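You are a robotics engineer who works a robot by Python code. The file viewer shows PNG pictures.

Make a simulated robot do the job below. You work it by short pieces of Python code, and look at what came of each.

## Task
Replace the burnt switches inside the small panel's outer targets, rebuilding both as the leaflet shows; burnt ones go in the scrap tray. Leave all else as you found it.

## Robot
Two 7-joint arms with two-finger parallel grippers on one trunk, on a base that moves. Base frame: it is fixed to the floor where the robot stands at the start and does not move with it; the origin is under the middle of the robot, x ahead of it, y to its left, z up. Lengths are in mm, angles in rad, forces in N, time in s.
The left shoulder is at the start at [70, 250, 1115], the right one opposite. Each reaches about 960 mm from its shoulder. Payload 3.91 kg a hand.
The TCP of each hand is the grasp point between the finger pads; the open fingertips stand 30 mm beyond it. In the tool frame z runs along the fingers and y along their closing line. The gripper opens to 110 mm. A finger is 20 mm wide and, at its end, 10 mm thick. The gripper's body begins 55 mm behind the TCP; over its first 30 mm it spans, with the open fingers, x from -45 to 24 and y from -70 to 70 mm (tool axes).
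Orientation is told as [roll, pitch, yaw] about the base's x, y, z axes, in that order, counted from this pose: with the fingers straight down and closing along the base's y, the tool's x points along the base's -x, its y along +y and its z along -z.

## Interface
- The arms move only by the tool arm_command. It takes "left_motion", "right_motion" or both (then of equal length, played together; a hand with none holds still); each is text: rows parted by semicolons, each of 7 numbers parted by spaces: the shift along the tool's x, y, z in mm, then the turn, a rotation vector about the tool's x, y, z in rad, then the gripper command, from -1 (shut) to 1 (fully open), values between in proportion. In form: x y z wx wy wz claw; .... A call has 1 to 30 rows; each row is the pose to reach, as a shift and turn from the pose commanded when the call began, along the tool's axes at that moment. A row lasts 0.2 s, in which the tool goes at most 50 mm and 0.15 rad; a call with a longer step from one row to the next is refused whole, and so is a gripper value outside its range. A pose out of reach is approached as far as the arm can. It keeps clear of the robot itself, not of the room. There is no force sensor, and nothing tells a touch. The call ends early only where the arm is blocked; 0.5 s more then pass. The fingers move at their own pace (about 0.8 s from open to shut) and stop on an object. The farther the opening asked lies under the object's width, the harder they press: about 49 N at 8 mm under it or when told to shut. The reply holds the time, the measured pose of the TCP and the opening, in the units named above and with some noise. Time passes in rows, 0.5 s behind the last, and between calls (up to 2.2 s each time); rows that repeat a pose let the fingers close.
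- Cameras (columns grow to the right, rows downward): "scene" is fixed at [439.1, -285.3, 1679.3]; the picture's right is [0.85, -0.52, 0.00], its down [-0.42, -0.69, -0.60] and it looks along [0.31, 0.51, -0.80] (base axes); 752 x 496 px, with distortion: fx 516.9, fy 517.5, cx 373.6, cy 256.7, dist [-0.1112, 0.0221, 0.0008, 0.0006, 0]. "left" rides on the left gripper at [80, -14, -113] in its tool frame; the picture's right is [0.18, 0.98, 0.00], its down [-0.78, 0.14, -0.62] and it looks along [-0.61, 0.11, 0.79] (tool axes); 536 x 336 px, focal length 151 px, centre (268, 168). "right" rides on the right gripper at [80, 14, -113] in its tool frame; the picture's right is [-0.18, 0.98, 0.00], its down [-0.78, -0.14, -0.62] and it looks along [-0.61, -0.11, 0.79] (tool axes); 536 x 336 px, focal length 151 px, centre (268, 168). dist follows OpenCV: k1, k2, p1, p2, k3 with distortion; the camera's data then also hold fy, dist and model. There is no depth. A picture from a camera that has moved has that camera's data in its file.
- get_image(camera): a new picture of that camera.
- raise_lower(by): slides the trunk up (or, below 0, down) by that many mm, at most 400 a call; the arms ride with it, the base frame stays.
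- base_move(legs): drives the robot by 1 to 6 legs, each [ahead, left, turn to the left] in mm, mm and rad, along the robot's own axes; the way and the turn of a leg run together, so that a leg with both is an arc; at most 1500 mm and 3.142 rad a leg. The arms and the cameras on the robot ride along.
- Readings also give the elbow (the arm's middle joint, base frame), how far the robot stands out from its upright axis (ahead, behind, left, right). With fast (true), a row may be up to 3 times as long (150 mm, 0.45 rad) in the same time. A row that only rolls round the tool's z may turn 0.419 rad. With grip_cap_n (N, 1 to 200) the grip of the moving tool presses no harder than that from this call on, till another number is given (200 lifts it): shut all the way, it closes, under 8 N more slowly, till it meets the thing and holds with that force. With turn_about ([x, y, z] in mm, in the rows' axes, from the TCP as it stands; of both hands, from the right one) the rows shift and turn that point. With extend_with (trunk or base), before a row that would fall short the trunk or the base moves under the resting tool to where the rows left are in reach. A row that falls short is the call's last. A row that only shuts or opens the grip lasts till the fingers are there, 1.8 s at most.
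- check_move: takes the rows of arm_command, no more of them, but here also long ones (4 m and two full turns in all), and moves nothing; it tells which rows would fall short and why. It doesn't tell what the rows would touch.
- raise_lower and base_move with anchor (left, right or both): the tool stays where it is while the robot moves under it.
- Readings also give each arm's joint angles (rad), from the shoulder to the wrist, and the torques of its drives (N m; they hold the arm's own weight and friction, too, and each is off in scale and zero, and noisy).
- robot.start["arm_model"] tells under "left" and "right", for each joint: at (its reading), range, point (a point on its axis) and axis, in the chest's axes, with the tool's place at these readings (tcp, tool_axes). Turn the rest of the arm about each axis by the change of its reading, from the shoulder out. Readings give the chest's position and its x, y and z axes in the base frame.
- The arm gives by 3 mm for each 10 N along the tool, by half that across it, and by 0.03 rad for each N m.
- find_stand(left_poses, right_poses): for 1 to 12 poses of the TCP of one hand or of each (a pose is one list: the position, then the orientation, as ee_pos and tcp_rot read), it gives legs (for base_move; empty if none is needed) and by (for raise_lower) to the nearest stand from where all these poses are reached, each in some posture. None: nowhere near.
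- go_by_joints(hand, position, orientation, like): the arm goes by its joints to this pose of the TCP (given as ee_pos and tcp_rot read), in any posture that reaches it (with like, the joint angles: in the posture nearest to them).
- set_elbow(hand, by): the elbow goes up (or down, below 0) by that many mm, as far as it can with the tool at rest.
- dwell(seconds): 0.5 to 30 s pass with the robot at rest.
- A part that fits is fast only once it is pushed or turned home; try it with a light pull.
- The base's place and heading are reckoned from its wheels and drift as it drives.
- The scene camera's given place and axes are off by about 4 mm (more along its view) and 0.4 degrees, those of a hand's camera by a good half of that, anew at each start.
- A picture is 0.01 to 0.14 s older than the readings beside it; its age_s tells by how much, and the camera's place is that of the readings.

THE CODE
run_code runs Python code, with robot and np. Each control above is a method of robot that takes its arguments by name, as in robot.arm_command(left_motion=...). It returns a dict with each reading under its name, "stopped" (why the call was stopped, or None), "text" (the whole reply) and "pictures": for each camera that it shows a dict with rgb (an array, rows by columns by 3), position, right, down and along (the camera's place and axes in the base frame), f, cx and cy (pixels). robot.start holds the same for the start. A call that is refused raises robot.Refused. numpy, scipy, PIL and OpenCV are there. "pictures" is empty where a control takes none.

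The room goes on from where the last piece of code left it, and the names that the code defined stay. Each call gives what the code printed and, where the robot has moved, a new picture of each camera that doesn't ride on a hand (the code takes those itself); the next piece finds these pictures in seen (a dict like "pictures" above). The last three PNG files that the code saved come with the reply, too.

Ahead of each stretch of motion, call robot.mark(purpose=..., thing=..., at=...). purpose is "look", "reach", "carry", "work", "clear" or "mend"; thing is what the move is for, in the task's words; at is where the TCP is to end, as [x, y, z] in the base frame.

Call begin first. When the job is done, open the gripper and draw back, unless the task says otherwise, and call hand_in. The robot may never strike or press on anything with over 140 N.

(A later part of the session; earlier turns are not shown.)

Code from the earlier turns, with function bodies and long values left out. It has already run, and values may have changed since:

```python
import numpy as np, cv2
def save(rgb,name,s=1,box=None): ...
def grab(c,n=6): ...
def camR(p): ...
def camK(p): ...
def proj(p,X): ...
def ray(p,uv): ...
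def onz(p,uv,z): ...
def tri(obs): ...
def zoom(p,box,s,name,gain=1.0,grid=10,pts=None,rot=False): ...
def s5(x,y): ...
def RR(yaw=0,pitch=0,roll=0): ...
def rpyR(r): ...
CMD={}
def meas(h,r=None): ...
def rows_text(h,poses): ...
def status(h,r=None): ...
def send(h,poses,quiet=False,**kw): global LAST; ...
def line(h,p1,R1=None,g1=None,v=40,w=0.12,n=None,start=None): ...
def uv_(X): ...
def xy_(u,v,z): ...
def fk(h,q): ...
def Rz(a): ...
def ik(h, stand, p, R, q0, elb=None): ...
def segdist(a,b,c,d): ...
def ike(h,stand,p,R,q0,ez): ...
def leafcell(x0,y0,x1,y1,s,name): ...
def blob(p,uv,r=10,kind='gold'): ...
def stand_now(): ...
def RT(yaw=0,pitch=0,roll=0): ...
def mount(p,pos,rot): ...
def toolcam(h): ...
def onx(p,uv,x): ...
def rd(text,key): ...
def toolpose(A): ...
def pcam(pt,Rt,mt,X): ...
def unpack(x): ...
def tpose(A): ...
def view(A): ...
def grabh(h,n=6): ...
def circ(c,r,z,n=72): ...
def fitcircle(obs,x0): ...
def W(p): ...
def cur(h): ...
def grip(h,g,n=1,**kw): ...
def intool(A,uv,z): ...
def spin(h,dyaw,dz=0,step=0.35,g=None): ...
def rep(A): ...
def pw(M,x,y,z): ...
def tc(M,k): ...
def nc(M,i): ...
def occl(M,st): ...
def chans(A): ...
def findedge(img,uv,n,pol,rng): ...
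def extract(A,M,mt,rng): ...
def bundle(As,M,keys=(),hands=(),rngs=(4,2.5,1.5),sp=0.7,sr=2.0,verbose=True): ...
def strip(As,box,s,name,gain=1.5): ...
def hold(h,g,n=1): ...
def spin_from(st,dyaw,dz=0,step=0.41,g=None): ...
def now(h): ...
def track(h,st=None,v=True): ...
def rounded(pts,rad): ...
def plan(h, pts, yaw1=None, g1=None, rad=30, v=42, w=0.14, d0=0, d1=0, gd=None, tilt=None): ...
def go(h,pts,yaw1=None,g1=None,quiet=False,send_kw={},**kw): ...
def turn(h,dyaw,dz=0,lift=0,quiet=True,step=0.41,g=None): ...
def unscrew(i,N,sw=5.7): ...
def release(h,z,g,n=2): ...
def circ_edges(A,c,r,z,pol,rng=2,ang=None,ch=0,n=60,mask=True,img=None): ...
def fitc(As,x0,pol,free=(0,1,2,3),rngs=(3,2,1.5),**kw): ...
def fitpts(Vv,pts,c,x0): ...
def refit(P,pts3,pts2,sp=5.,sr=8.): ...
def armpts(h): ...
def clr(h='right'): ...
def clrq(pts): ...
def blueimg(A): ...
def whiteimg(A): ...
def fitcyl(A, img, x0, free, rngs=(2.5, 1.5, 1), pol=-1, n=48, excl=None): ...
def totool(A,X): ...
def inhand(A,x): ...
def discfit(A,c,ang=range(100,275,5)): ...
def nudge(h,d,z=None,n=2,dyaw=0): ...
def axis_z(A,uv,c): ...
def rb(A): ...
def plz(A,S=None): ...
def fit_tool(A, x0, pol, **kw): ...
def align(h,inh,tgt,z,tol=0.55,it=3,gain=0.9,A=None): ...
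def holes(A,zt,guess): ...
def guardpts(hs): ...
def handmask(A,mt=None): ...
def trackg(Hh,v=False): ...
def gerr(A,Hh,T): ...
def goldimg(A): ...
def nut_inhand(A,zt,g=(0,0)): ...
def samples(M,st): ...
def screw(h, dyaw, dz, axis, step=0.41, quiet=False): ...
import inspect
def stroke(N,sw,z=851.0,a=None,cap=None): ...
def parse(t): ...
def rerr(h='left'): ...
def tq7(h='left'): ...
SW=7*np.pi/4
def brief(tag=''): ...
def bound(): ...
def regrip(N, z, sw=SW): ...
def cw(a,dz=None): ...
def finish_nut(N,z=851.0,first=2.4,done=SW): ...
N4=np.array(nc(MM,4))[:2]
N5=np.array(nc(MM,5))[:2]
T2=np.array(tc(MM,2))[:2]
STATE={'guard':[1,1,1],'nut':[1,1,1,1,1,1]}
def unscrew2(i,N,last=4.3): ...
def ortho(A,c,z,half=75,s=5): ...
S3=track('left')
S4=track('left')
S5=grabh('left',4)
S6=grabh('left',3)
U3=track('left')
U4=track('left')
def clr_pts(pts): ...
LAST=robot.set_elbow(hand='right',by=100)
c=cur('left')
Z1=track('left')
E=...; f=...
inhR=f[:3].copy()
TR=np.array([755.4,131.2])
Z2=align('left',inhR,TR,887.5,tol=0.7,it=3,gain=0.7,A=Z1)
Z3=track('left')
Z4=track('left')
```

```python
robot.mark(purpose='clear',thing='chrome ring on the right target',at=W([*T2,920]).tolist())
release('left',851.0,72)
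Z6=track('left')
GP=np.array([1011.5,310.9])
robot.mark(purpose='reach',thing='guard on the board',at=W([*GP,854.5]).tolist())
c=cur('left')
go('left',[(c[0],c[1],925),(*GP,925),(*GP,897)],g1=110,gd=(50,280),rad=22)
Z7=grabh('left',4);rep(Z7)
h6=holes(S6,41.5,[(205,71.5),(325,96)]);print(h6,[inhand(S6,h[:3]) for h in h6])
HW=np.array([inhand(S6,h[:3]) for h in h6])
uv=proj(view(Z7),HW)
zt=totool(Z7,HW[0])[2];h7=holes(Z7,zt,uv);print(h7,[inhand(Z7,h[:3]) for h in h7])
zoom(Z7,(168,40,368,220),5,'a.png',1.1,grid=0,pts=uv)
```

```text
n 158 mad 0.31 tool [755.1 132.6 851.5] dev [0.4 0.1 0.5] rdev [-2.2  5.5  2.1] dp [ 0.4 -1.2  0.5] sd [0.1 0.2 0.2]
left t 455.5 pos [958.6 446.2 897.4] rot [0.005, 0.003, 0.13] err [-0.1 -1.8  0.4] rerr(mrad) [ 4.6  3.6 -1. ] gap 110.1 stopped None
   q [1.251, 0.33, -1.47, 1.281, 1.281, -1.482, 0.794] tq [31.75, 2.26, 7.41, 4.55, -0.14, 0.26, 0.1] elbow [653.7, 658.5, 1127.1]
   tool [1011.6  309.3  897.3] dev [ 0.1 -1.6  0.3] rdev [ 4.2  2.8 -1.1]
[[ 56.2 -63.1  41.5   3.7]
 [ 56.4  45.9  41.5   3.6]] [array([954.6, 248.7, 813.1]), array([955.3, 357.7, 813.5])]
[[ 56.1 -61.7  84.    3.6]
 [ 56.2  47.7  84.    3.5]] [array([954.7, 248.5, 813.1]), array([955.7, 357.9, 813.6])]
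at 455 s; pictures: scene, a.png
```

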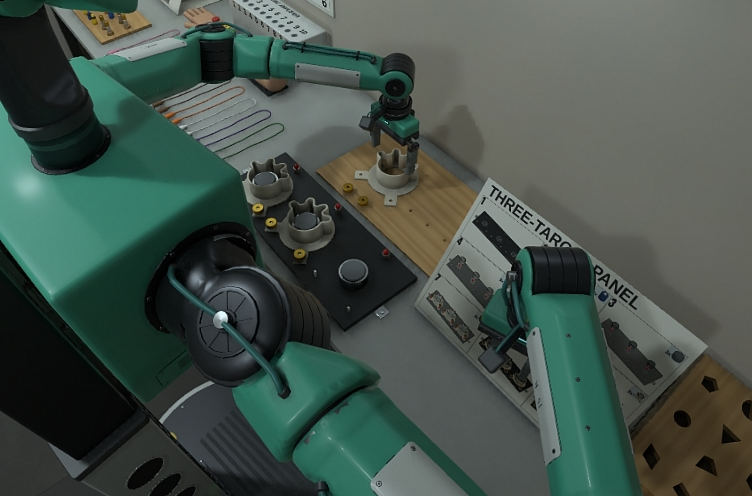

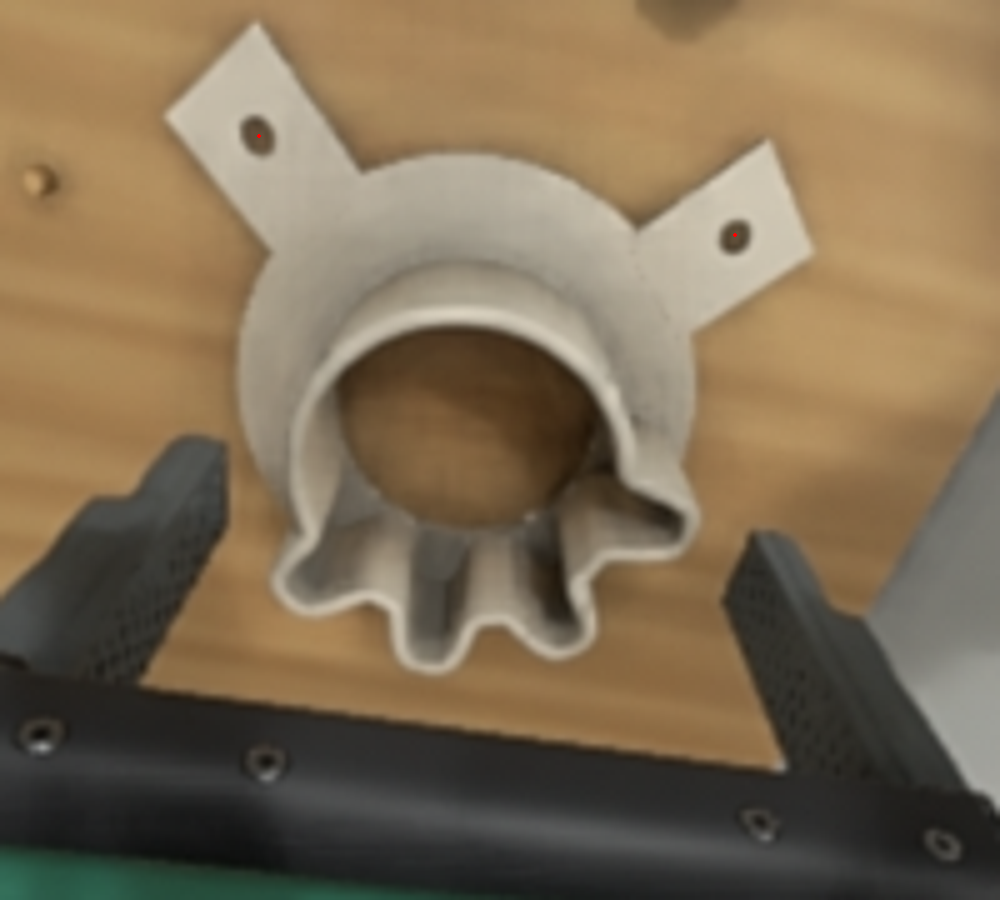

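```python
nudge('left',(-0.3,1.0),854.5,n=3)
Z8=grabh('left',4);rep(Z8)
e=np.array([1011.6,310.8])-tpose(Z8)[0][:2];print(e)
c=cur('left');R=CMD['left']['R'];p1=W([c[0]+0.5*e[0],c[1]+0.5*e[1],c[2]])
send('left',[(p1,R,104),(p1,R,0),(p1,R,0)])
Z9=grabh('left',4);rep(Z9)
H5=holes(S5,41.5,[(205,71.5),(325,96)]);print('first grip',H5)
ztn=41.5+(tpose(Z9)[0][2]-tpose(S5)[0][2])
Hn=holes(Z9,ztn,[(205,71.5),(325,96)]);print('now',Hn)
for A in (S3,S4): print('old pose holes',[inhand(A,h[:3]).round(2) for h in H5])
print(N5,N4)
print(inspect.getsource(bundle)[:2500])
```

```text
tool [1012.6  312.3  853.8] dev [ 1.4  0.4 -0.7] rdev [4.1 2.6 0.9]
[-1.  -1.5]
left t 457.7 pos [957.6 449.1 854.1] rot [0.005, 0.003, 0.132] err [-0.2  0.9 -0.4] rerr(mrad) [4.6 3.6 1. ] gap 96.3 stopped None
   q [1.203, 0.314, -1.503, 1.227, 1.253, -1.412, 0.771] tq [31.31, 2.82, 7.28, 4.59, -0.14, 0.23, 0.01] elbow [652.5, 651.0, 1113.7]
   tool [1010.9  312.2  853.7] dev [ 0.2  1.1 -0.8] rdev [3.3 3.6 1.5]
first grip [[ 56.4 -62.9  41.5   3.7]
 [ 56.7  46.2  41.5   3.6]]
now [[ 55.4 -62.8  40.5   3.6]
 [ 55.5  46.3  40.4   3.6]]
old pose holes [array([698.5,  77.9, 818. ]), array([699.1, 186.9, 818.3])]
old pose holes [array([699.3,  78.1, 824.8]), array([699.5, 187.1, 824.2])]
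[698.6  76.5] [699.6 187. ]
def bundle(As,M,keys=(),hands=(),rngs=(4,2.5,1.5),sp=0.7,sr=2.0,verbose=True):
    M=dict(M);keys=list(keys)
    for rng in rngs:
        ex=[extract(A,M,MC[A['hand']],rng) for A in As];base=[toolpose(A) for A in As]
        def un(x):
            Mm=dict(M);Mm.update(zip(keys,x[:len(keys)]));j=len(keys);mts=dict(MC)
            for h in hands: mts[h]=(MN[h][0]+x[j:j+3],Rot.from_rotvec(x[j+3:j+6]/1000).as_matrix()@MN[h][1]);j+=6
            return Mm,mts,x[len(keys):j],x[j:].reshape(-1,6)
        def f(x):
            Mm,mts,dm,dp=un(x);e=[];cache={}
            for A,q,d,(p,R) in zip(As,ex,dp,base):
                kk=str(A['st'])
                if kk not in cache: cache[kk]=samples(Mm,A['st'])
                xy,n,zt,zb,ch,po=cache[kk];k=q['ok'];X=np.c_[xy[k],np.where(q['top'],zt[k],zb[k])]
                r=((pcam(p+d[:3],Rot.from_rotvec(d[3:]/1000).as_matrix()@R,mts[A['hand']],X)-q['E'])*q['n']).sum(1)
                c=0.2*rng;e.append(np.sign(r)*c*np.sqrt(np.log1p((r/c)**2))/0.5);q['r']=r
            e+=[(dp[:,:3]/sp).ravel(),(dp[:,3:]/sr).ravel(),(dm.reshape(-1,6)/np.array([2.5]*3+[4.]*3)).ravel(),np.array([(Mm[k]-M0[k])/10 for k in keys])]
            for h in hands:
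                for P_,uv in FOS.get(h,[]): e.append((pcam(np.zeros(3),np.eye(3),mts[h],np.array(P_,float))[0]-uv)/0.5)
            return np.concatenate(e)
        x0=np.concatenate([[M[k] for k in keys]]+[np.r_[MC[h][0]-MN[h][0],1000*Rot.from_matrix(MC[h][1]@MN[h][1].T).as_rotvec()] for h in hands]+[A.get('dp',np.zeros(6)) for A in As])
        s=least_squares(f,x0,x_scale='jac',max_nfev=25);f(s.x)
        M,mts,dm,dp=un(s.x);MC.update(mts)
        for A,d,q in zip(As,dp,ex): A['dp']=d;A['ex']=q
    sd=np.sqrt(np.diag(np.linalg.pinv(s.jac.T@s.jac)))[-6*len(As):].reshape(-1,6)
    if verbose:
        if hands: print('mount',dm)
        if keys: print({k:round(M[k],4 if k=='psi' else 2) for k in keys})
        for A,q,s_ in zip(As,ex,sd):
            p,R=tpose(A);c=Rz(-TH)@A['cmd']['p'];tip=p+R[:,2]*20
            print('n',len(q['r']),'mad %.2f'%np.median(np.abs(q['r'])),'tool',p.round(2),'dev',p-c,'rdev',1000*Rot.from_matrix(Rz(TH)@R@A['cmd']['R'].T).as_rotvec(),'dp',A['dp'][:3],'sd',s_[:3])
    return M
at 458 s; pictures: scene
```

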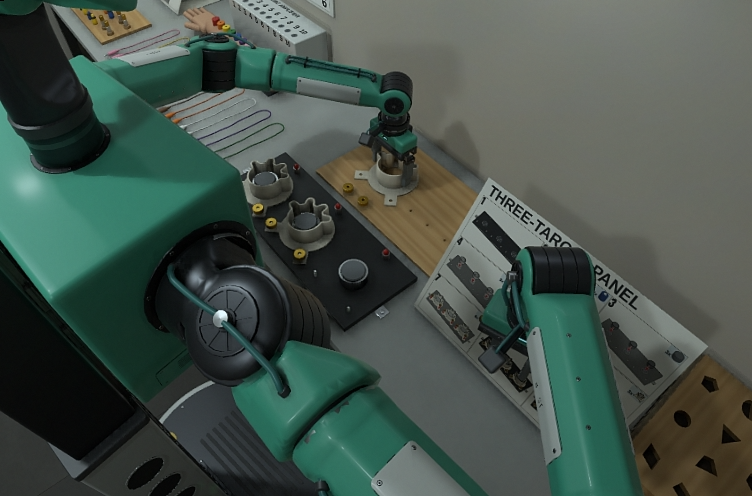

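```python
TG=np.array([[698.85,77.7],[699.35,186.75]])
robot.mark(purpose='carry',thing='guard, onto the studs of the right target',at=W([754.6,141,858]).tolist())
c=cur('left')
go('left',[(c[0],c[1],938),(754.2,142,938),(754.2,142,894)],rad=22)
AA1=trackg(Hn,True);rep(AA1)
e,dy=gerr(AA1,Hn,TG)
zoom(AA1,(148,20,388,220),4,'a.png',1.4,grid=0,pts=proj(view(AA1),[[*N4,828.5],[*N5,828.5]]+[inhand(AA1,h[:3]) for h in Hn]))
```

```text
left t 460.6 pos [723.9 246.4 893.3] rot [0.005, 0.003, 0.132] err [-3.4  1.3 -0.7] rerr(mrad) [4.6 3.6 1. ] gap 96.5 stopped None
   q [1.136, 0.215, -1.613, 1.951, 1.126, -1.607, 1.585] tq [23.84, -0.84, 7.63, 6.61, 0.11, 0.04, 0.0] elbow [660.7, 610.2, 1082.4]
n 228 mad 0.33 tool [751.7 143.5 892.9] dev [-2.5  1.5 -1.1] rdev [3.4 1.6 0.2] dp [ 0.6 -0.1 -0.4] sd [0.2 0.3 0.4]
   tool [751.1 143.5 893.4] dev [-3.1  1.5 -0.6] rdev [4.  2.1 1.6]
   hole errs [[3.1, -3.57], [2.77, -3.62]] dyaw 0.0030 z [852.3 852.7]
at 461 s; pictures: scene, a.png
```

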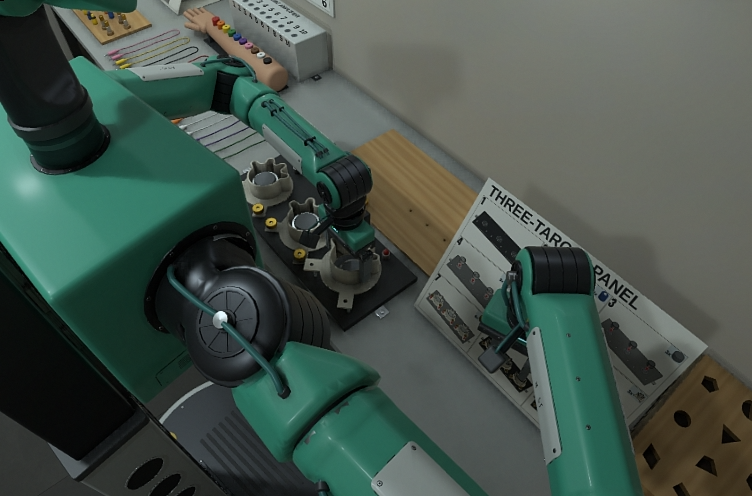

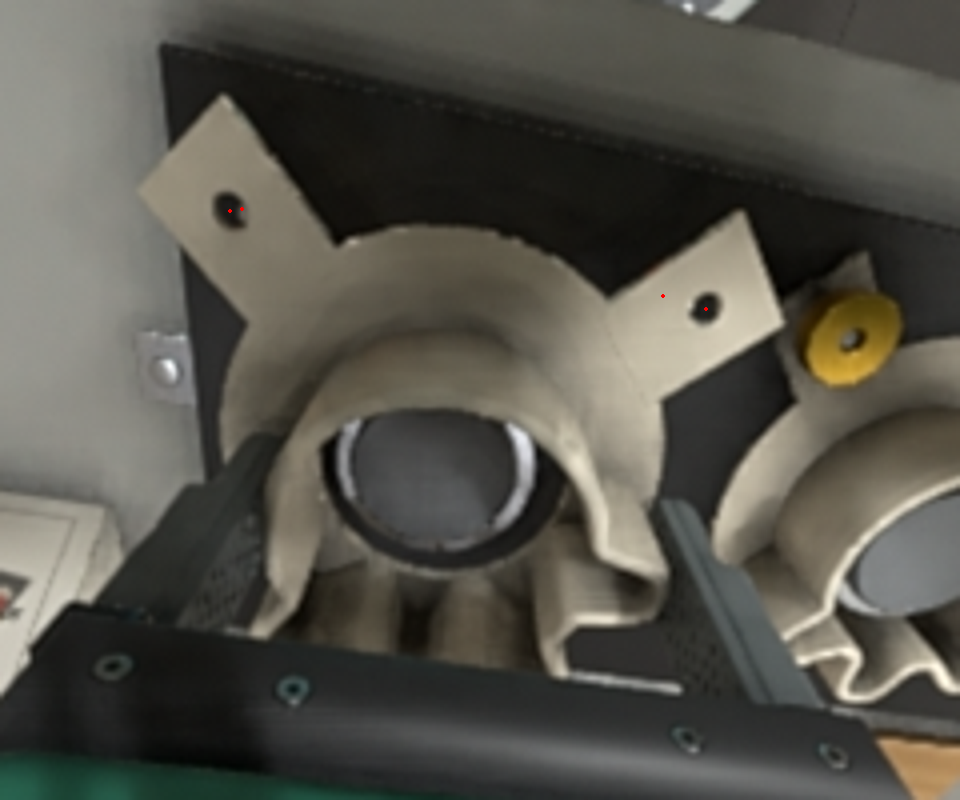

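```python
nudge('left',e*0.65,890.5,n=2,dyaw=dy)
AA2=trackg(Hn,True);e,dy=gerr(AA2,Hn,TG)
if np.linalg.norm(e)<1.6:
    nudge('left',e*0.5,875.5,n=3);status('left')
    AA3=trackg(Hn,True);e,dy=gerr(AA3,Hn,TG)
    zoom(AA3,(168,40,368,140),6,'a.png',1.5,grid=0)
```

```text
n 223 mad 0.34 tool [754.4 140.2 889.6] dev [-1.7  0.6 -0.9] rdev [ 4.8  4.3 -3.7] dp [ 1.5 -0.4 -0.8] sd [0.2 0.3 0.4]
   hole errs [[0.55, -0.45], [0.12, -0.49]] dyaw 0.0039 z [849.1 849.6]
left t 462.2 pos [728.8 243.4 876.3] rot [0.005, 0.003, 0.13] err [-0.9  0.5  0.8] rerr(mrad) [ 4.6  3.6 -4. ] gap 96.5 stopped None
   q [1.115, 0.206, -1.63, 1.915, 1.098, -1.583, 1.566] tq [22.95, -0.32, 7.59, 6.41, -0.02, 0.29, -0.05] elbow [658.9, 607.8, 1076.3]
n 213 mad 0.59 tool [755.3 138.8 876.4] dev [-1.  -0.7  0.9] rdev [ 3.1  3.2 -1.5] dp [ 0.3 -0.9  0.2] sd [0.1 0.2 0.2]
   hole errs [[-0.48, 1.23], [-0.66, 1.18]] dyaw 0.0016 z [835.9 836.3]
at 462 s; pictures: scene, a.png
```

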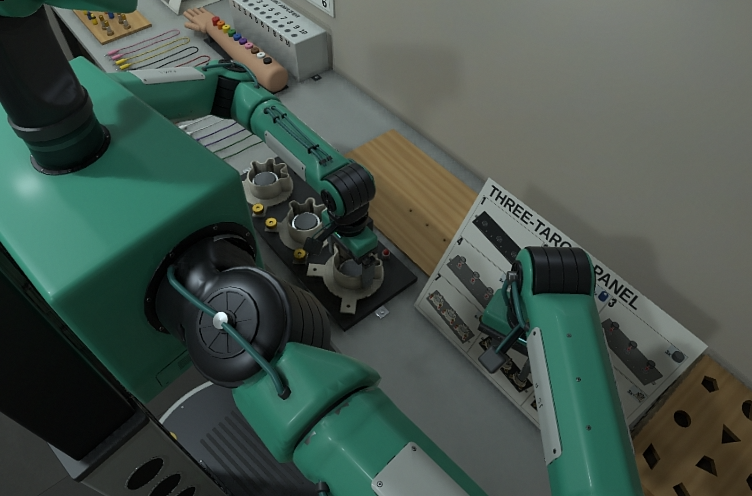

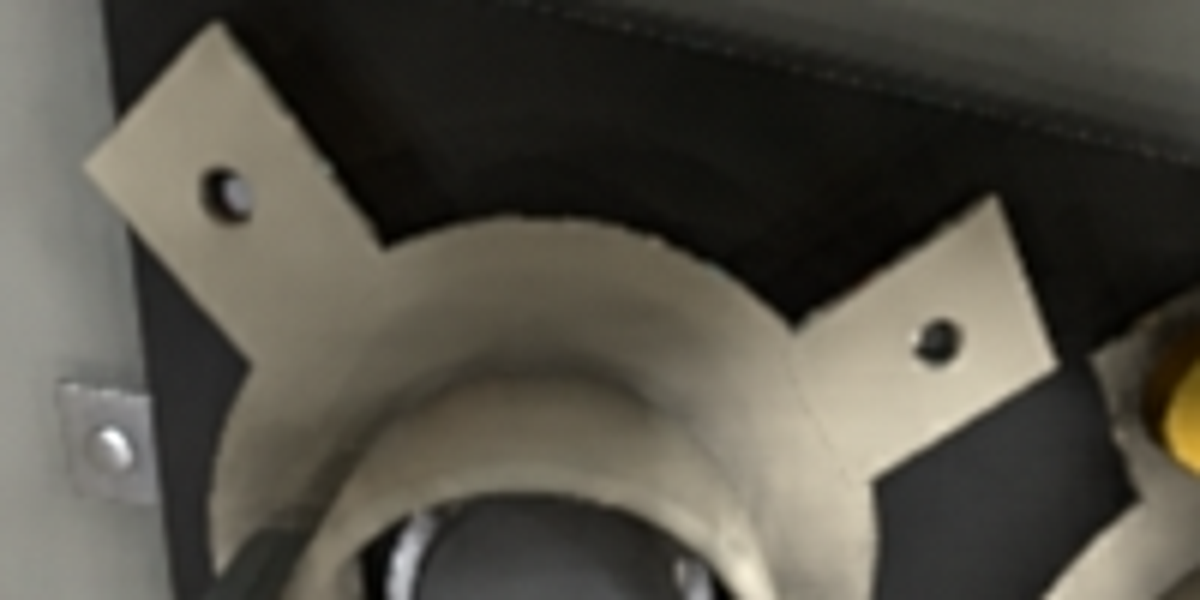

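```python
nudge('left',e*0.6,874.5,n=1)
AA4=trackg(Hn,True);e,dy=gerr(AA4,Hn,TG)
if np.linalg.norm(e)<1.1:
    robot.mark(purpose='work',thing='guard, lower onto its studs and press home',at=W([754.8,140.5,858]).tolist())
    nudge('left',e*0.4,867,n=2);status('left')
    AA5=trackg(Hn,True);e,dy=gerr(AA5,Hn,TG)
    strip([AA4,AA5],(178,50,348,120),4,'a.png',1.5)
```

```text
n 207 mad 0.57 tool [755.5 140.1 876.1] dev [-0.4 -0.1  1.6] rdev [ 3.5  3.4 -0.9] dp [ 0.1 -1.5  0.2] sd [0.2 0.2 0.2]
   hole errs [[-0.75, -0.1], [-0.86, -0.15]] dyaw 0.0011 z [835.6 836. ]
left t 463.5 pos [727.6 244.1 866.8] rot [0.005, 0.003, 0.13] err [-1.3  0.7 -0.2] rerr(mrad) [ 4.6  3.6 -4. ] gap 96.5 stopped None
   q [1.103, 0.208, -1.641, 1.904, 1.084, -1.571, 1.559] tq [23.26, -0.36, 7.3, 7.27, -0.17, 0.28, -0.06] elbow [654.0, 607.0, 1065.8]
n 197 mad 0.58 tool [755.4 139.6 867.1] dev [-0.3 -0.5  0.1] rdev [ 3.8  3.2 -0.2] dp [ 0.9 -1.   0.1] sd [0.1 0.2 0.2]
   hole errs [[-0.63, 0.38], [-0.68, 0.33]] dyaw 0.0004 z [826.6 827. ]
at 463 s; pictures: scene, a.png
```

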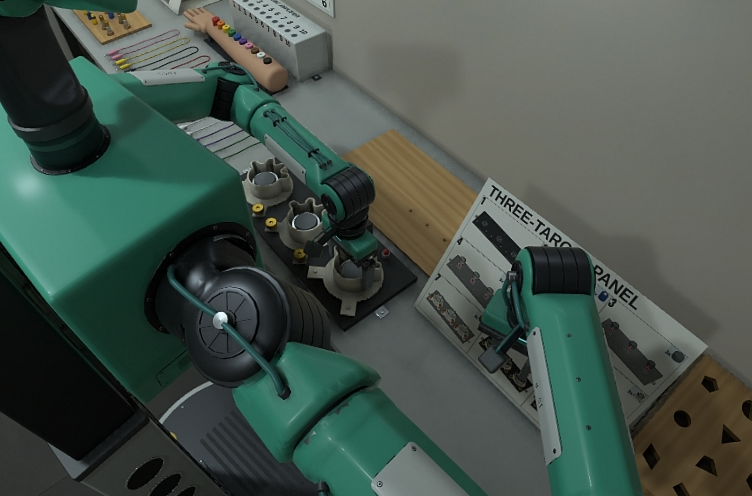

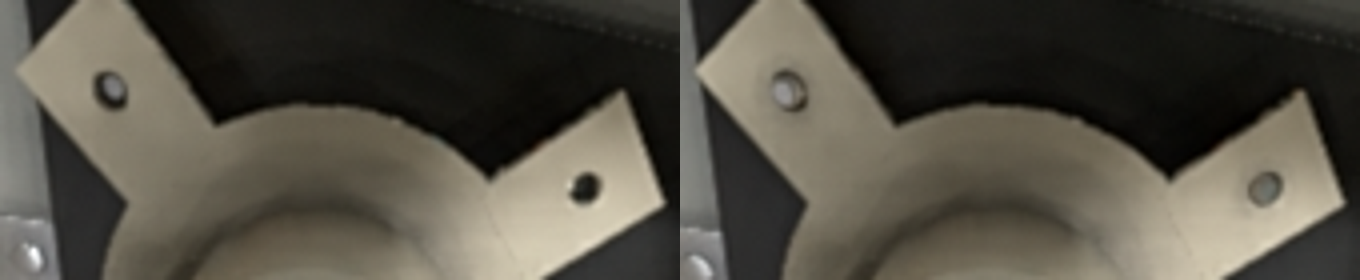

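```python
nudge('left',(-0.3,0),853.3,n=3);status('left')
AA6=trackg(Hn,True);e,dy=gerr(AA6,Hn,TG)
strip([S3,AA6],(168,40,368,220),3,'a.png',1.3)
```

```text
left t 464.3 pos [729.1 243.7 857.4] rot [0.005, 0.003, 0.13] err [0.5 0.3 4.1] rerr(mrad) [ 4.6  3.6 -4. ] gap 96.3 stopped None
   q [1.091, 0.206, -1.649, 1.888, 1.068, -1.559, 1.55] tq [18.42, -0.41, 4.29, 4.95, 0.82, 0.58, -0.16] elbow [651.3, 607.7, 1063.7]
n 172 mad 0.52 tool [755.8 139.2 858.4] dev [ 0.5 -0.9  5.1] rdev [ 2.1  2.5 -1. ] dp [ 0.9 -1.6  0.7] sd [0.2 0.2 0.2]
   hole errs [[-1.08, 0.89], [-1.21, 0.84]] dyaw 0.0012 z [817.9 818.1]
at 464 s; pictures: scene, a.png
```

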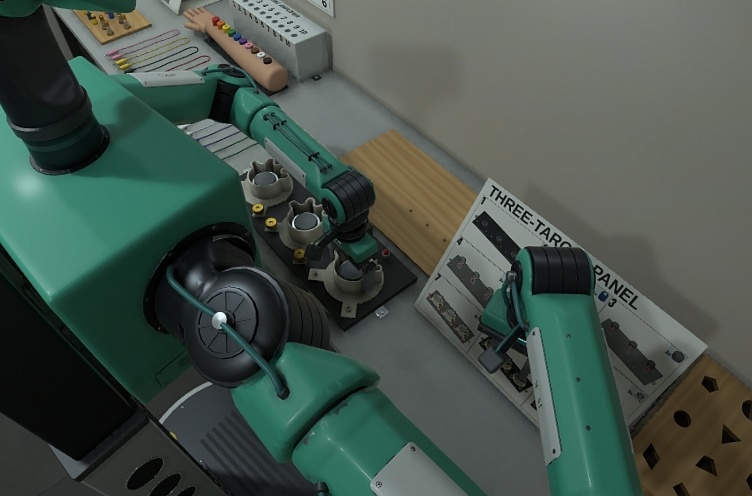

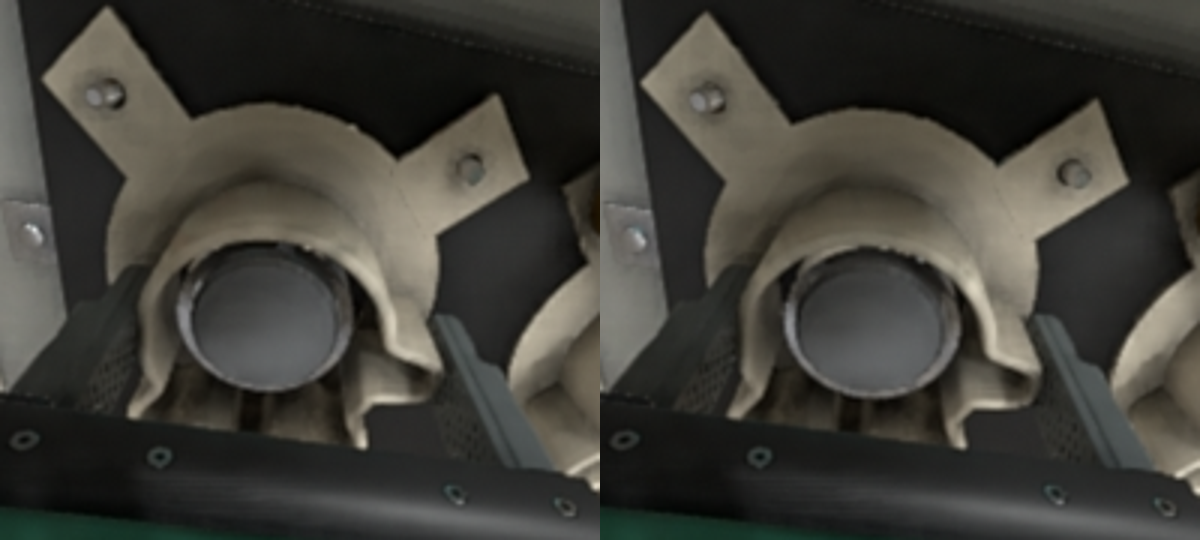

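```python
robot.mark(purpose='clear',thing='guard on the right target',at=W([755,141,925]).tolist())
release('left',857.8,110)
STATE['guard'][2]=1
AB0=track('left')
PK5=np.array([902.1,283.2]);PK4=np.array([901.6,336.8])
robot.mark(purpose='reach',thing='outer nut of the right target, on the board',at=W([*PK5,841]).tolist())
c=cur('left')
go('left',[(c[0],c[1],925),(PK5[0]+0.7,PK5[1]-0.3,925),(PK5[0]+0.7,PK5[1]-0.3,864)],yaw1=-0.2,g1=34,d0=50,d1=30,gd=(60,250),rad=22)
AB1=grabh('left',4);rep(AB1)
x,m,E=fitcyl(AB1,goldimg(AB1),[*PK5,823,814,11.6],(0,1));print(x,m);PK5=x[:2]
zoom(AB1,(198,80,348,190),6,'a.png',1.2,grid=0,pts=E)
```

```text
n 248 mad 0.39 tool [754.3 139.6 858. ] dev [-1.  -0.5  0.2] rdev [ 2.9  3.  -4. ] dp [-0.7 -1.   0.7] sd [0.1 0.1 0.2]
left t 467.8 pos [856.2 405.5 864.8] rot [0.002, 0.004, -0.061] err [1.3 0.2 0.8] rerr(mrad) [ 2.2  3.9 -0. ] gap 34.0 stopped None
   q [1.183, 0.436, -1.555, 1.641, 1.21, -1.454, 0.876] tq [28.34, 2.42, 8.01, 4.52, -0.01, 0.09, -0.01] elbow [621.6, 686.7, 1108.2]
   tool [903.5 283.1 864.9] dev [0.7 0.2 0.9] rdev [1.2 4.9 0.2]
[902.2 283.  823.  814.   11.6] 0.22271782965434017
at 468 s; pictures: scene, a.png
```

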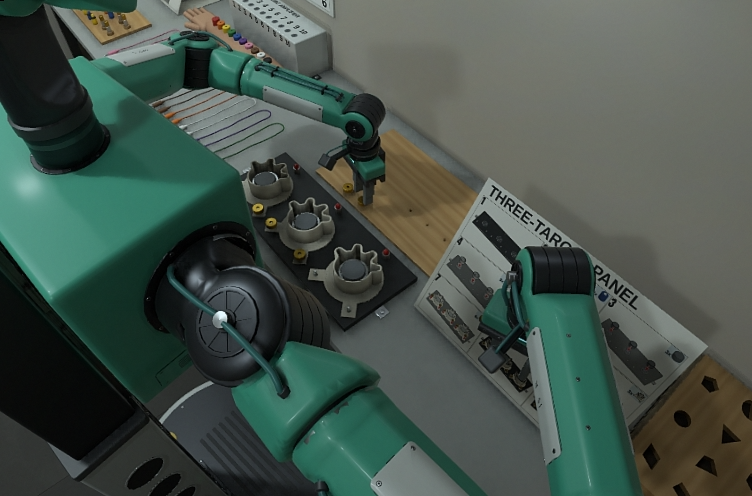

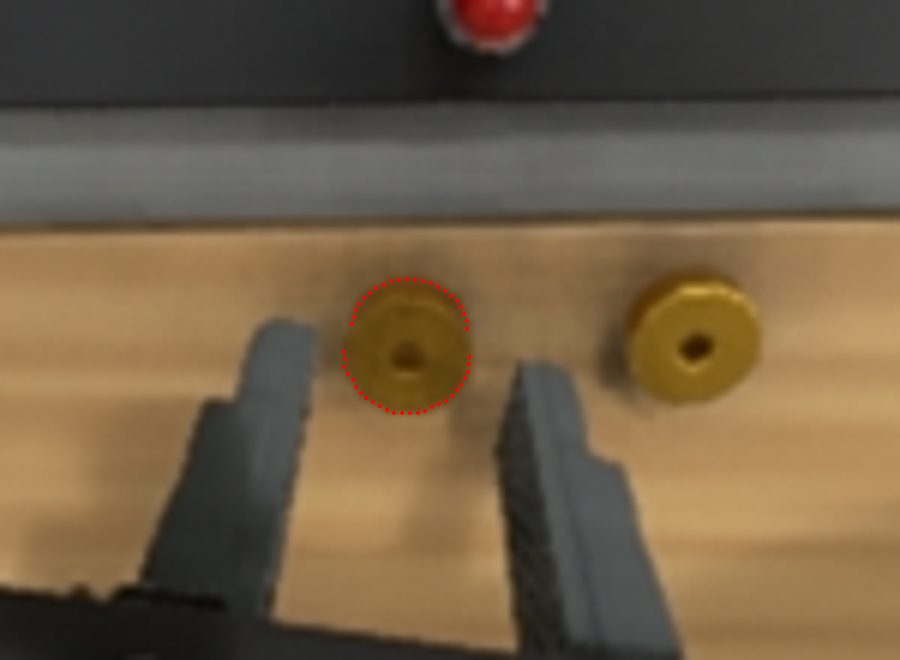

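```python
def pick_nut(PK,A):
    e=PK-tpose(A)[0][:2]
    nudge('left',0.7*e,840.5,n=3)
    B=grabh('left',3);rep(B)
    e=PK-tpose(B)[0][:2];print('off',e)
    if np.linalg.norm(e)>2.5: return None
    grip('left',0,n=2)
    C=grabh('left',4);zt=tpose(C)[0][2]-823;inh=nut_inhand(C,zt);print(inh[:2])
    return (C,inh[0]) if 21<LAST['left_finger_gap']<22.8 else None
res=pick_nut(PK5,AB1)
if res:
    AB2,inh5=res
    robot.mark(purpose='carry',thing='outer nut of the right target, to its stud',at=W([*N5,851]).tolist())
    c=cur('left');zh=846+inh5[2]+0.5
    go('left',[(c[0],c[1],922),(N5[0],N5[1]+1,922),(N5[0],N5[1]+1,zh)],yaw1=1.0,d0=35,d1=45)
    AB3=track('left');rep(AB3)
    i2,m,E=nut_inhand(AB3,inh5[2]);print(i2,m,inhand(AB3,i2),N5)
    zoom(AB3,(188,80,348,200),6,'a.png',1.5,pts=np.r_[E,proj(view(AB3),[[*N5,828.5],[*N5,817.6]])])
```

```text
tool [901.3 282.5 841.5] dev [-0.6 -0.4  1. ] rdev [ 2.2  4.2 -0.4]
off [0.9 0.6]
left t 469.6 pos [853.9 404.3 841.5] rot [-0.001, -0.001, -0.062] err [-0.1 -0.8  1. ] rerr(mrad) [-1.1 -0.9 -1. ] gap 22.1 stopped None
   q [1.161, 0.433, -1.581, 1.623, 1.185, -1.408, 0.874] tq [27.5, 2.65, 7.68, 4.98, -0.07, 0.06, 0.0] elbow [620.2, 685.9, 1099.8]
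(array([-0.7,  0.3, 18.5]), np.float64(0.206113139990884))
left t 472.6 pos [682.5 176.3 866. ] rot [-0.003, 0.004, 1.134] err [1.3 2.7 1. ] rerr(mrad) [-4.9 -1.  -5. ] gap 22.1 stopped None
   q [0.96, 0.059, -1.597, 1.911, 0.969, -1.705, 2.665] tq [19.78, -2.88, 6.75, 7.85, -0.17, 0.27, -0.05] elbow [649.3, 541.9, 1018.4]
n 70 mad 0.10 tool [699.4  78.3 866.1] dev [0.7 0.8 1.2] rdev [-4.7 -0.7 -4.3] dp [-0.4 -1.1 -0.3] sd [0.3 0.2 0.6]
   tool [699.7  79.4 866.5] dev [1.1 1.9 1.5] rdev [-4.1 -0.4 -4.2]
[-3.6  0.1 18.5] 0.17029656860404696 [701.2  81.3 847.7] [698.6  76.5]
at 473 s; pictures: scene, a.png
```

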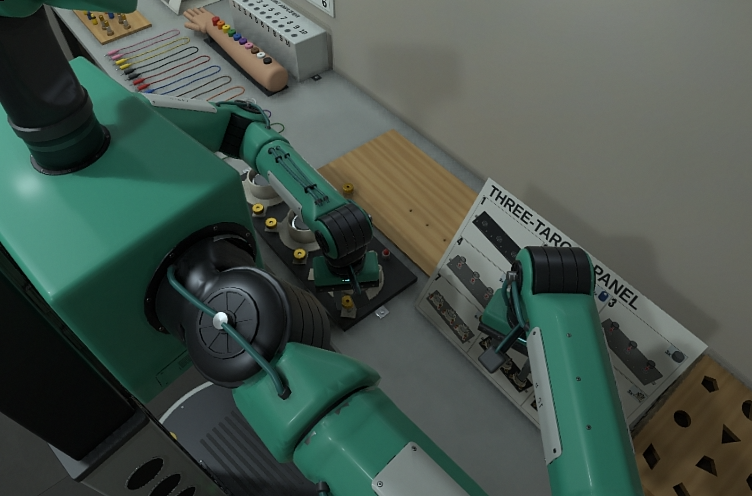

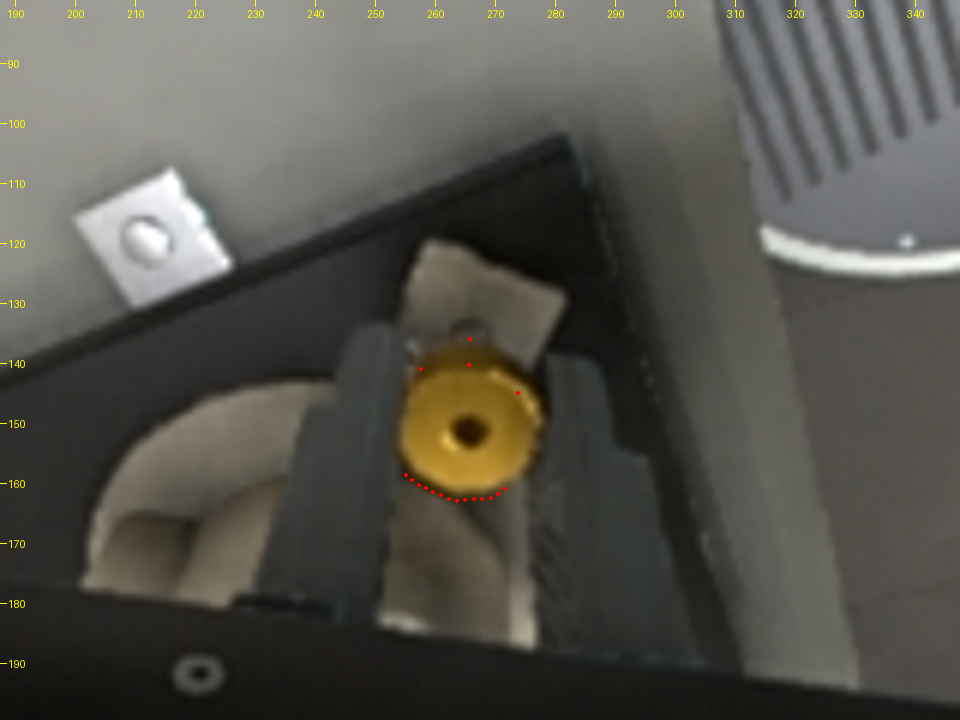

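```python
def seat_nut(N,inh,A):
    ih=np.array([inh[0],inh[1],inh[2]+7]);zt=inh[2]
    B=align('left',ih,N,cur('left')[2]-1,tol=0.75,it=3,gain=0.6,A=A);rep(B)
    e=N-inhand(B,ih)[:2]
    nudge('left',0.5*e,838.5+zt,n=2);brief()
    C=track('left');print(inhand(C,ih),N)
    if tpose(C)[0][2]>838.5+zt+2.8: return B,C,None
    nudge('left',(0,0),831.8+zt,n=2);status('left')
    D=track('left');rep(D);print('nut top',inhand(D,inh))
    return B,C,D
AB4,AB5,AB6=seat_nut(N5,inh5,AB3)
strip([A for A in (AB4,AB5,AB6) if A],(228,115,308,185),6,'a.png',1.5)
```

```text
off [-0.8 -2.4] z 840.7
   off [-0.5  0. ] z 838.4
   tool [699.4  77.5 864.4] dev [1.3 1.4 0.4] rdev [-3.7 -0.8 -5.1]
 yaw 1.00 tq 0.04 rerr -5.0 gap 22.1 z 856.4 cmd z 857.0 j7 2.662 None
n 68 mad 0.11 tool [698.6  75.6 857.5] dev [ 0.7 -0.5  0.5] rdev [-2.6 -2.7 -4.8] dp [-0.2 -1.4  0. ] sd [0.3 0.2 0.5]
[698.8  76.3 832. ] [698.6  76.5]
left t 474.7 pos [681.6 172.7 852.9] rot [-0.002, 0.0, 1.136] err [0.9 0.6 2.6] rerr(mrad) [-0.8 -1.8 -3. ] gap 22.1 stopped None
   q [0.942, 0.056, -1.614, 1.888, 0.944, -1.688, 2.656] tq [16.61, -5.68, 5.26, 6.65, -0.04, 1.39, -0.01] elbow [645.4, 540.8, 1014.4]
n 64 mad 0.08 tool [698.9  75.8 852.9] dev [ 1.  -0.3  2.6] rdev [-1.4 -2.3 -3.9] dp [ 0.6 -0.8 -0. ] sd [0.3 0.2 0.5]
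   tool [698.3  76.6 852.9] dev [0.4 0.5 2.6] rdev [-1.  -1.8 -3.7]
nut top [699.   76.5 834.4]
at 475 s; pictures: scene, a.png
```

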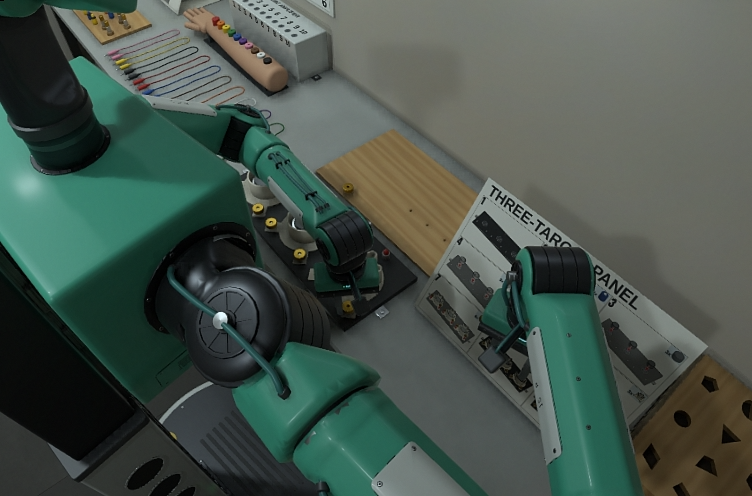

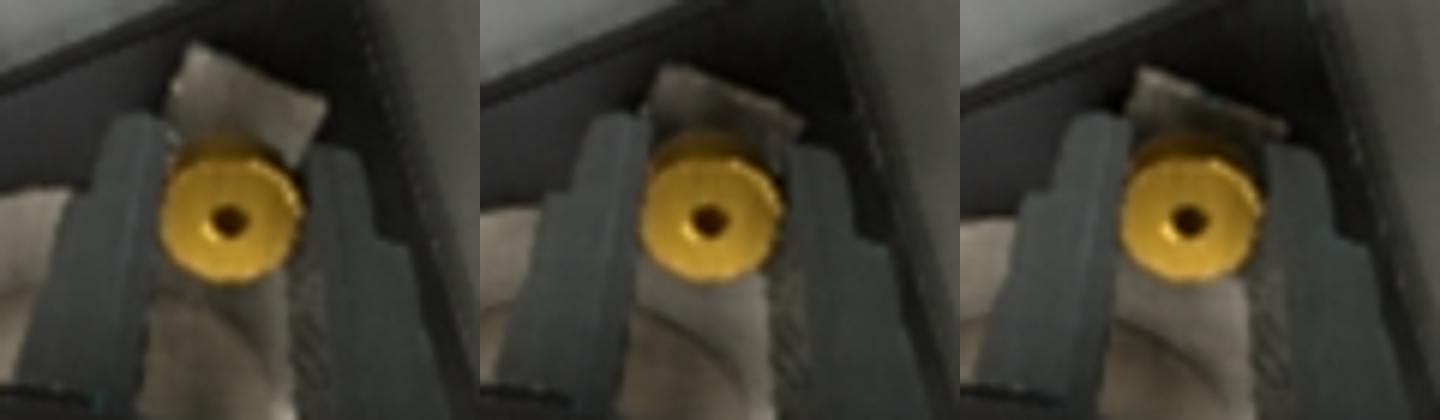

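```python
def screw_on(N):
    cw(SW,-0.3);tot=SW
    if bound(): print('bound early',tot);return
    for k in range(2):
        regrip(N,851.0);cw(SW);tot+=SW
        if bound(): print('bound early',tot);return
    regrip(N,851.0);cw(2.8);tot+=2.8
    for k in range(8):
        if LAST['left_finger_gap']>22.8 or tq7()<-0.55 or LAST['stopped']: break
        a=0.18 if tq7()<-0.2 else 0.4
        cw(a,0);tot+=a
    print('total',tot)
robot.mark(purpose='work',thing='outer nut of the right target, screw on and tighten',at=W([*N5,850]).tolist())
screw_on(N5)
AB7=track('left');rep(AB7)
zoom(AB7,(208,100,328,190),6,'a.png',1.4,grid=0)
```

```text
yaw -4.50 tq 0.01 rerr 3.6 gap 22.1 z 851.1 cmd z 850.0 j7 -2.539 None
 yaw -4.50 tq -0.05 rerr 0.6 gap 21.9 z 850.3 cmd z 850.0 j7 -2.539 None
 yaw -4.50 tq 0.01 rerr 0.6 gap 22.4 z 850.5 cmd z 850.0 j7 -2.534 None
 yaw -1.80 tq -0.39 rerr 9.0 gap 22.2 z 851.5 cmd z 850.5 j7 0.087 None
 yaw -1.98 tq -0.55 rerr 18.0 gap 22.4 z 851.4 cmd z 850.5 j7 -0.075 None
 yaw -2.16 tq -0.45 rerr 9.0 gap 23.1 z 849.9 cmd z 850.5 j7 -0.253 None
total 19.653361431346415
n 98 mad 0.10 tool [698.5  76.5 850.6] dev [0.6 0.4 0.1] rdev [ 6.4 -3.6  8.9] dp [-1.  -1.2  1.1] sd [0.2 0.2 0.2]
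   tool [699.6  77.7 849.6] dev [ 1.6  1.6 -0.9] rdev [ 7.4 -3.3 11. ]
at 501 s; pictures: scene, a.png
```

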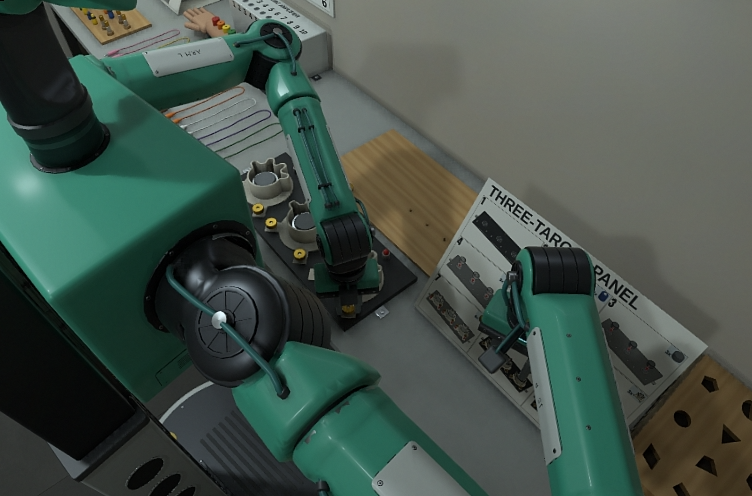

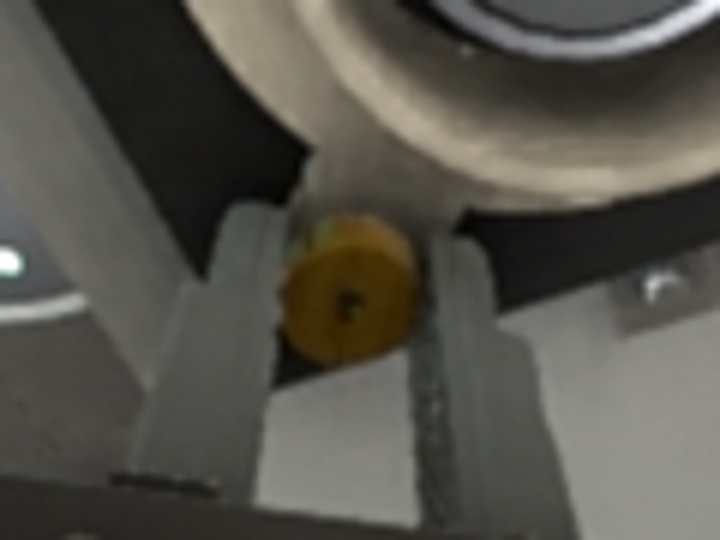

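```python
robot.mark(purpose='clear',thing='outer nut of the right target',at=W([*N5,920]).tolist())
grip('left',33,quiet=True)
STATE['nut'][5]=1
robot.mark(purpose='reach',thing='inner nut of the right target, on the board',at=W([*PK4,841]).tolist())
c=cur('left')
go('left',[(c[0],c[1],922),(*PK4,922),(*PK4,864)],yaw1=-0.785,g1=35,d0=45,d1=25,gd=(60,250),rad=25)
AC1=grabh('left',4);rep(AC1)
x,m,E=fitcyl(AC1,goldimg(AC1),[*PK4,823,814,11.6],(0,1));print(x,m);PK4=x[:2]
zoom(AC1,(198,80,348,190),6,'a.png',1.2,grid=0,pts=E)
```

```text
left t 505.0 pos [846.6 459.4 861.5] rot [-0.004, 0.005, -0.643] err [ 0.4  0.9 -2.5] rerr(mrad) [-0.2  6.4  3. ] gap 33.9 stopped None
   q [1.436, 0.515, -1.904, 1.67, 1.405, -1.192, 0.278] tq [29.19, 3.6, 7.9, 2.67, -0.2, 0.25, 0.05] elbow [624.1, 720.5, 1195.6]
   tool [902.6 338.2 861.7] dev [ 1.   1.4 -2.3] rdev [1.4 6.3 3. ]
[901.6 336.2 823.  814.   11.6] 0.10933021085179018
at 505 s; pictures: scene, a.png
```

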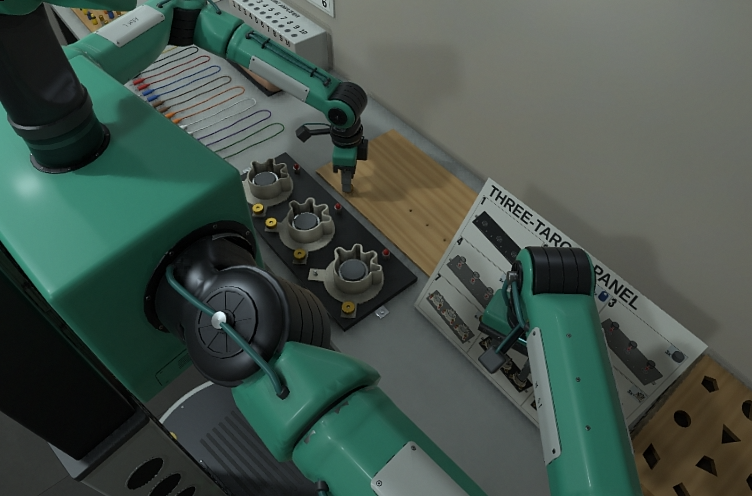

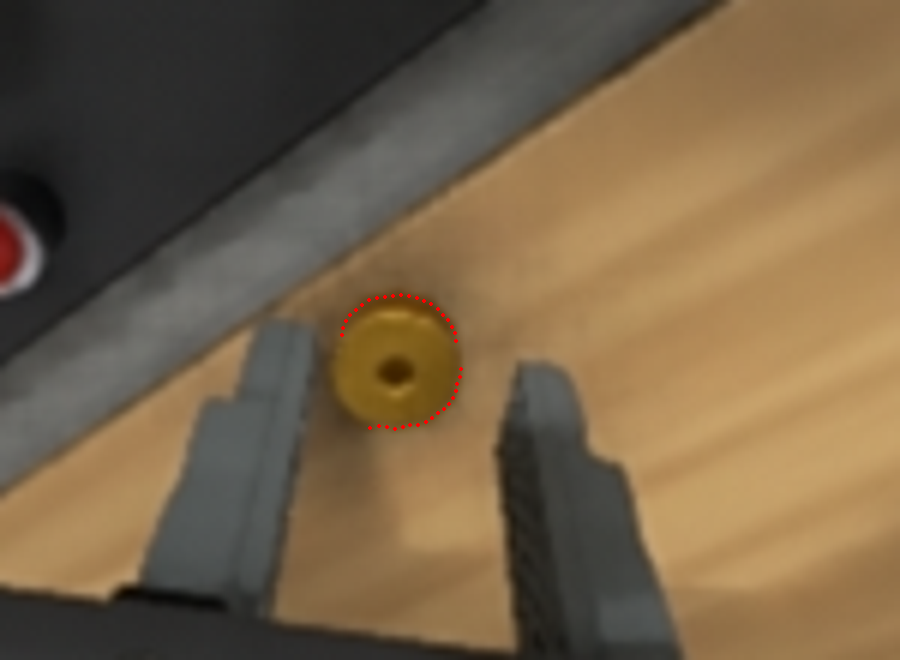

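```python
def pick_nut(PK,A,z=840.5):
    e=PK-tpose(A)[0][:2]
    nudge('left',0.7*e,z,n=3)
    B=grabh('left',3);rep(B)
    e=PK-tpose(B)[0][:2];print('off',e)
    if np.linalg.norm(e)>2.5: return None
    grip('left',0,n=2)
    C=grabh('left',4);zt=tpose(C)[0][2]-823;inh=nut_inhand(C,zt);print(inh[:2])
    return (C,inh[0]) if 21<LAST['left_finger_gap']<22.8 else None
res=pick_nut(PK4,AC1,842.3)
if res:
    AC2,inh4=res
    robot.mark(purpose='carry',thing='inner nut of the right target, to its stud',at=W([*N4,851]).tolist())
    c=cur('left');zh=846+inh4[2]+1.0
    go('left',[(c[0],c[1],922),(N4[0],N4[1]+0.5,922),(N4[0],N4[1]+0.5,zh)],yaw1=1.0,d0=35,d1=45,w=0.18)
    AC3=track('left');rep(AC3)
    i2,m,E=nut_inhand(AC3,inh4[2]);print(i2,m,inhand(AC3,inh4),N4)
    strip([AC2,AC3],(218,105,318,185),6,'a.png',1.4)
```

```text
tool [900.9 335.1 842.8] dev [-0.  -0.3  0.5] rdev [2.4 4.5 2.7]
off [0.7 1.1]
left t 506.8 pos [846.1 457.3 843.1] rot [0.001, -0.002, -0.645] err [0.4 0.3 0.8] rerr(mrad) [-0.4 -2.2  1. ] gap 21.9 stopped None
   q [1.421, 0.499, -1.929, 1.655, 1.386, -1.154, 0.288] tq [28.3, 2.36, 7.6, 2.4, -0.03, 0.06, -0.02] elbow [626.2, 714.0, 1186.1]
(array([ 1.3,  0.5, 19.7]), np.float64(0.19155288746012467))
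left t 510.2 pos [666.  279.5 868.5] rot [0.003, -0.001, 1.132] err [-0.8 -3.1  1.8] rerr(mrad) [ 2.2  2.3 -7. ] gap 21.9 stopped None
   q [1.283, 0.286, -1.878, 2.11, 1.126, -1.396, 2.752] tq [22.0, 2.02, 6.79, 5.84, -0.12, 0.21, -0.02] elbow [663.1, 641.1, 1131.7]
n 119 mad 0.22 tool [698.8 184.  868.4] dev [-0.7 -3.4  1.8] rdev [-0.6 -1.8 -7.7] dp [ 0.5 -0.3  1. ] sd [0.2 0.2 0.4]
   tool [698.4 184.4 867.4] dev [-1.2 -3.1  0.7] rdev [ 1.2  1.9 -6.3]
[-1.1  1.9 19.7] 0.2969004622238378 [697.7 183.2 848.8] [699.6 187. ]
at 510 s; pictures: scene, a.png
```

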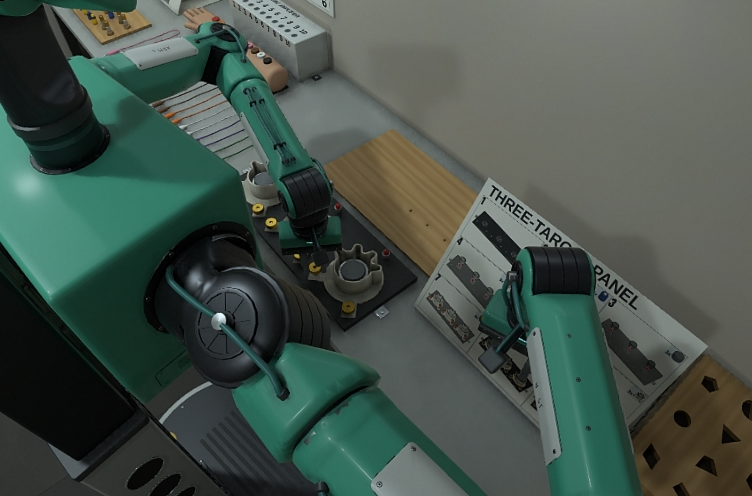

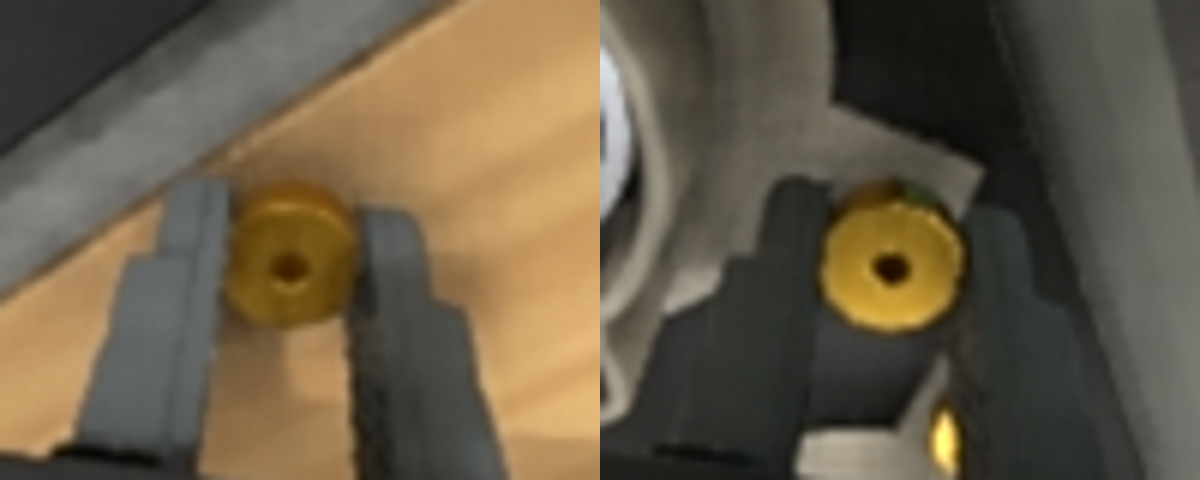

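```python
inh4=np.array([1.0,0.5,19.7])
AC4,AC5,AC6=seat_nut(N4,inh4,AC3)
strip([A for A in (AC4,AC5,AC6) if A],(228,115,308,185),6,'a.png',1.5)
```

```text
off [1.6 3.5] z 841.7
   off [0.6 0.4] z 840.2
   tool [700.5 187.9 865.9] dev [-0.  -1.7  0.2] rdev [ 2.   1.8 -6.2]
 yaw 1.00 tq -0.03 rerr -7.0 gap 21.9 z 860.5 cmd z 858.2 j7 2.742 None
n 109 mad 0.19 tool [700.4 187.4 861.3] dev [-0.4 -2.4  3.1] rdev [ 0.8 -1.3 -9.4] dp [-0.2 -0.6  0.5] sd [0.2 0.1 0.4]
[699.5 186.9 834.6] [699.6 187. ]
at 512 s; pictures: scene, a.png
```

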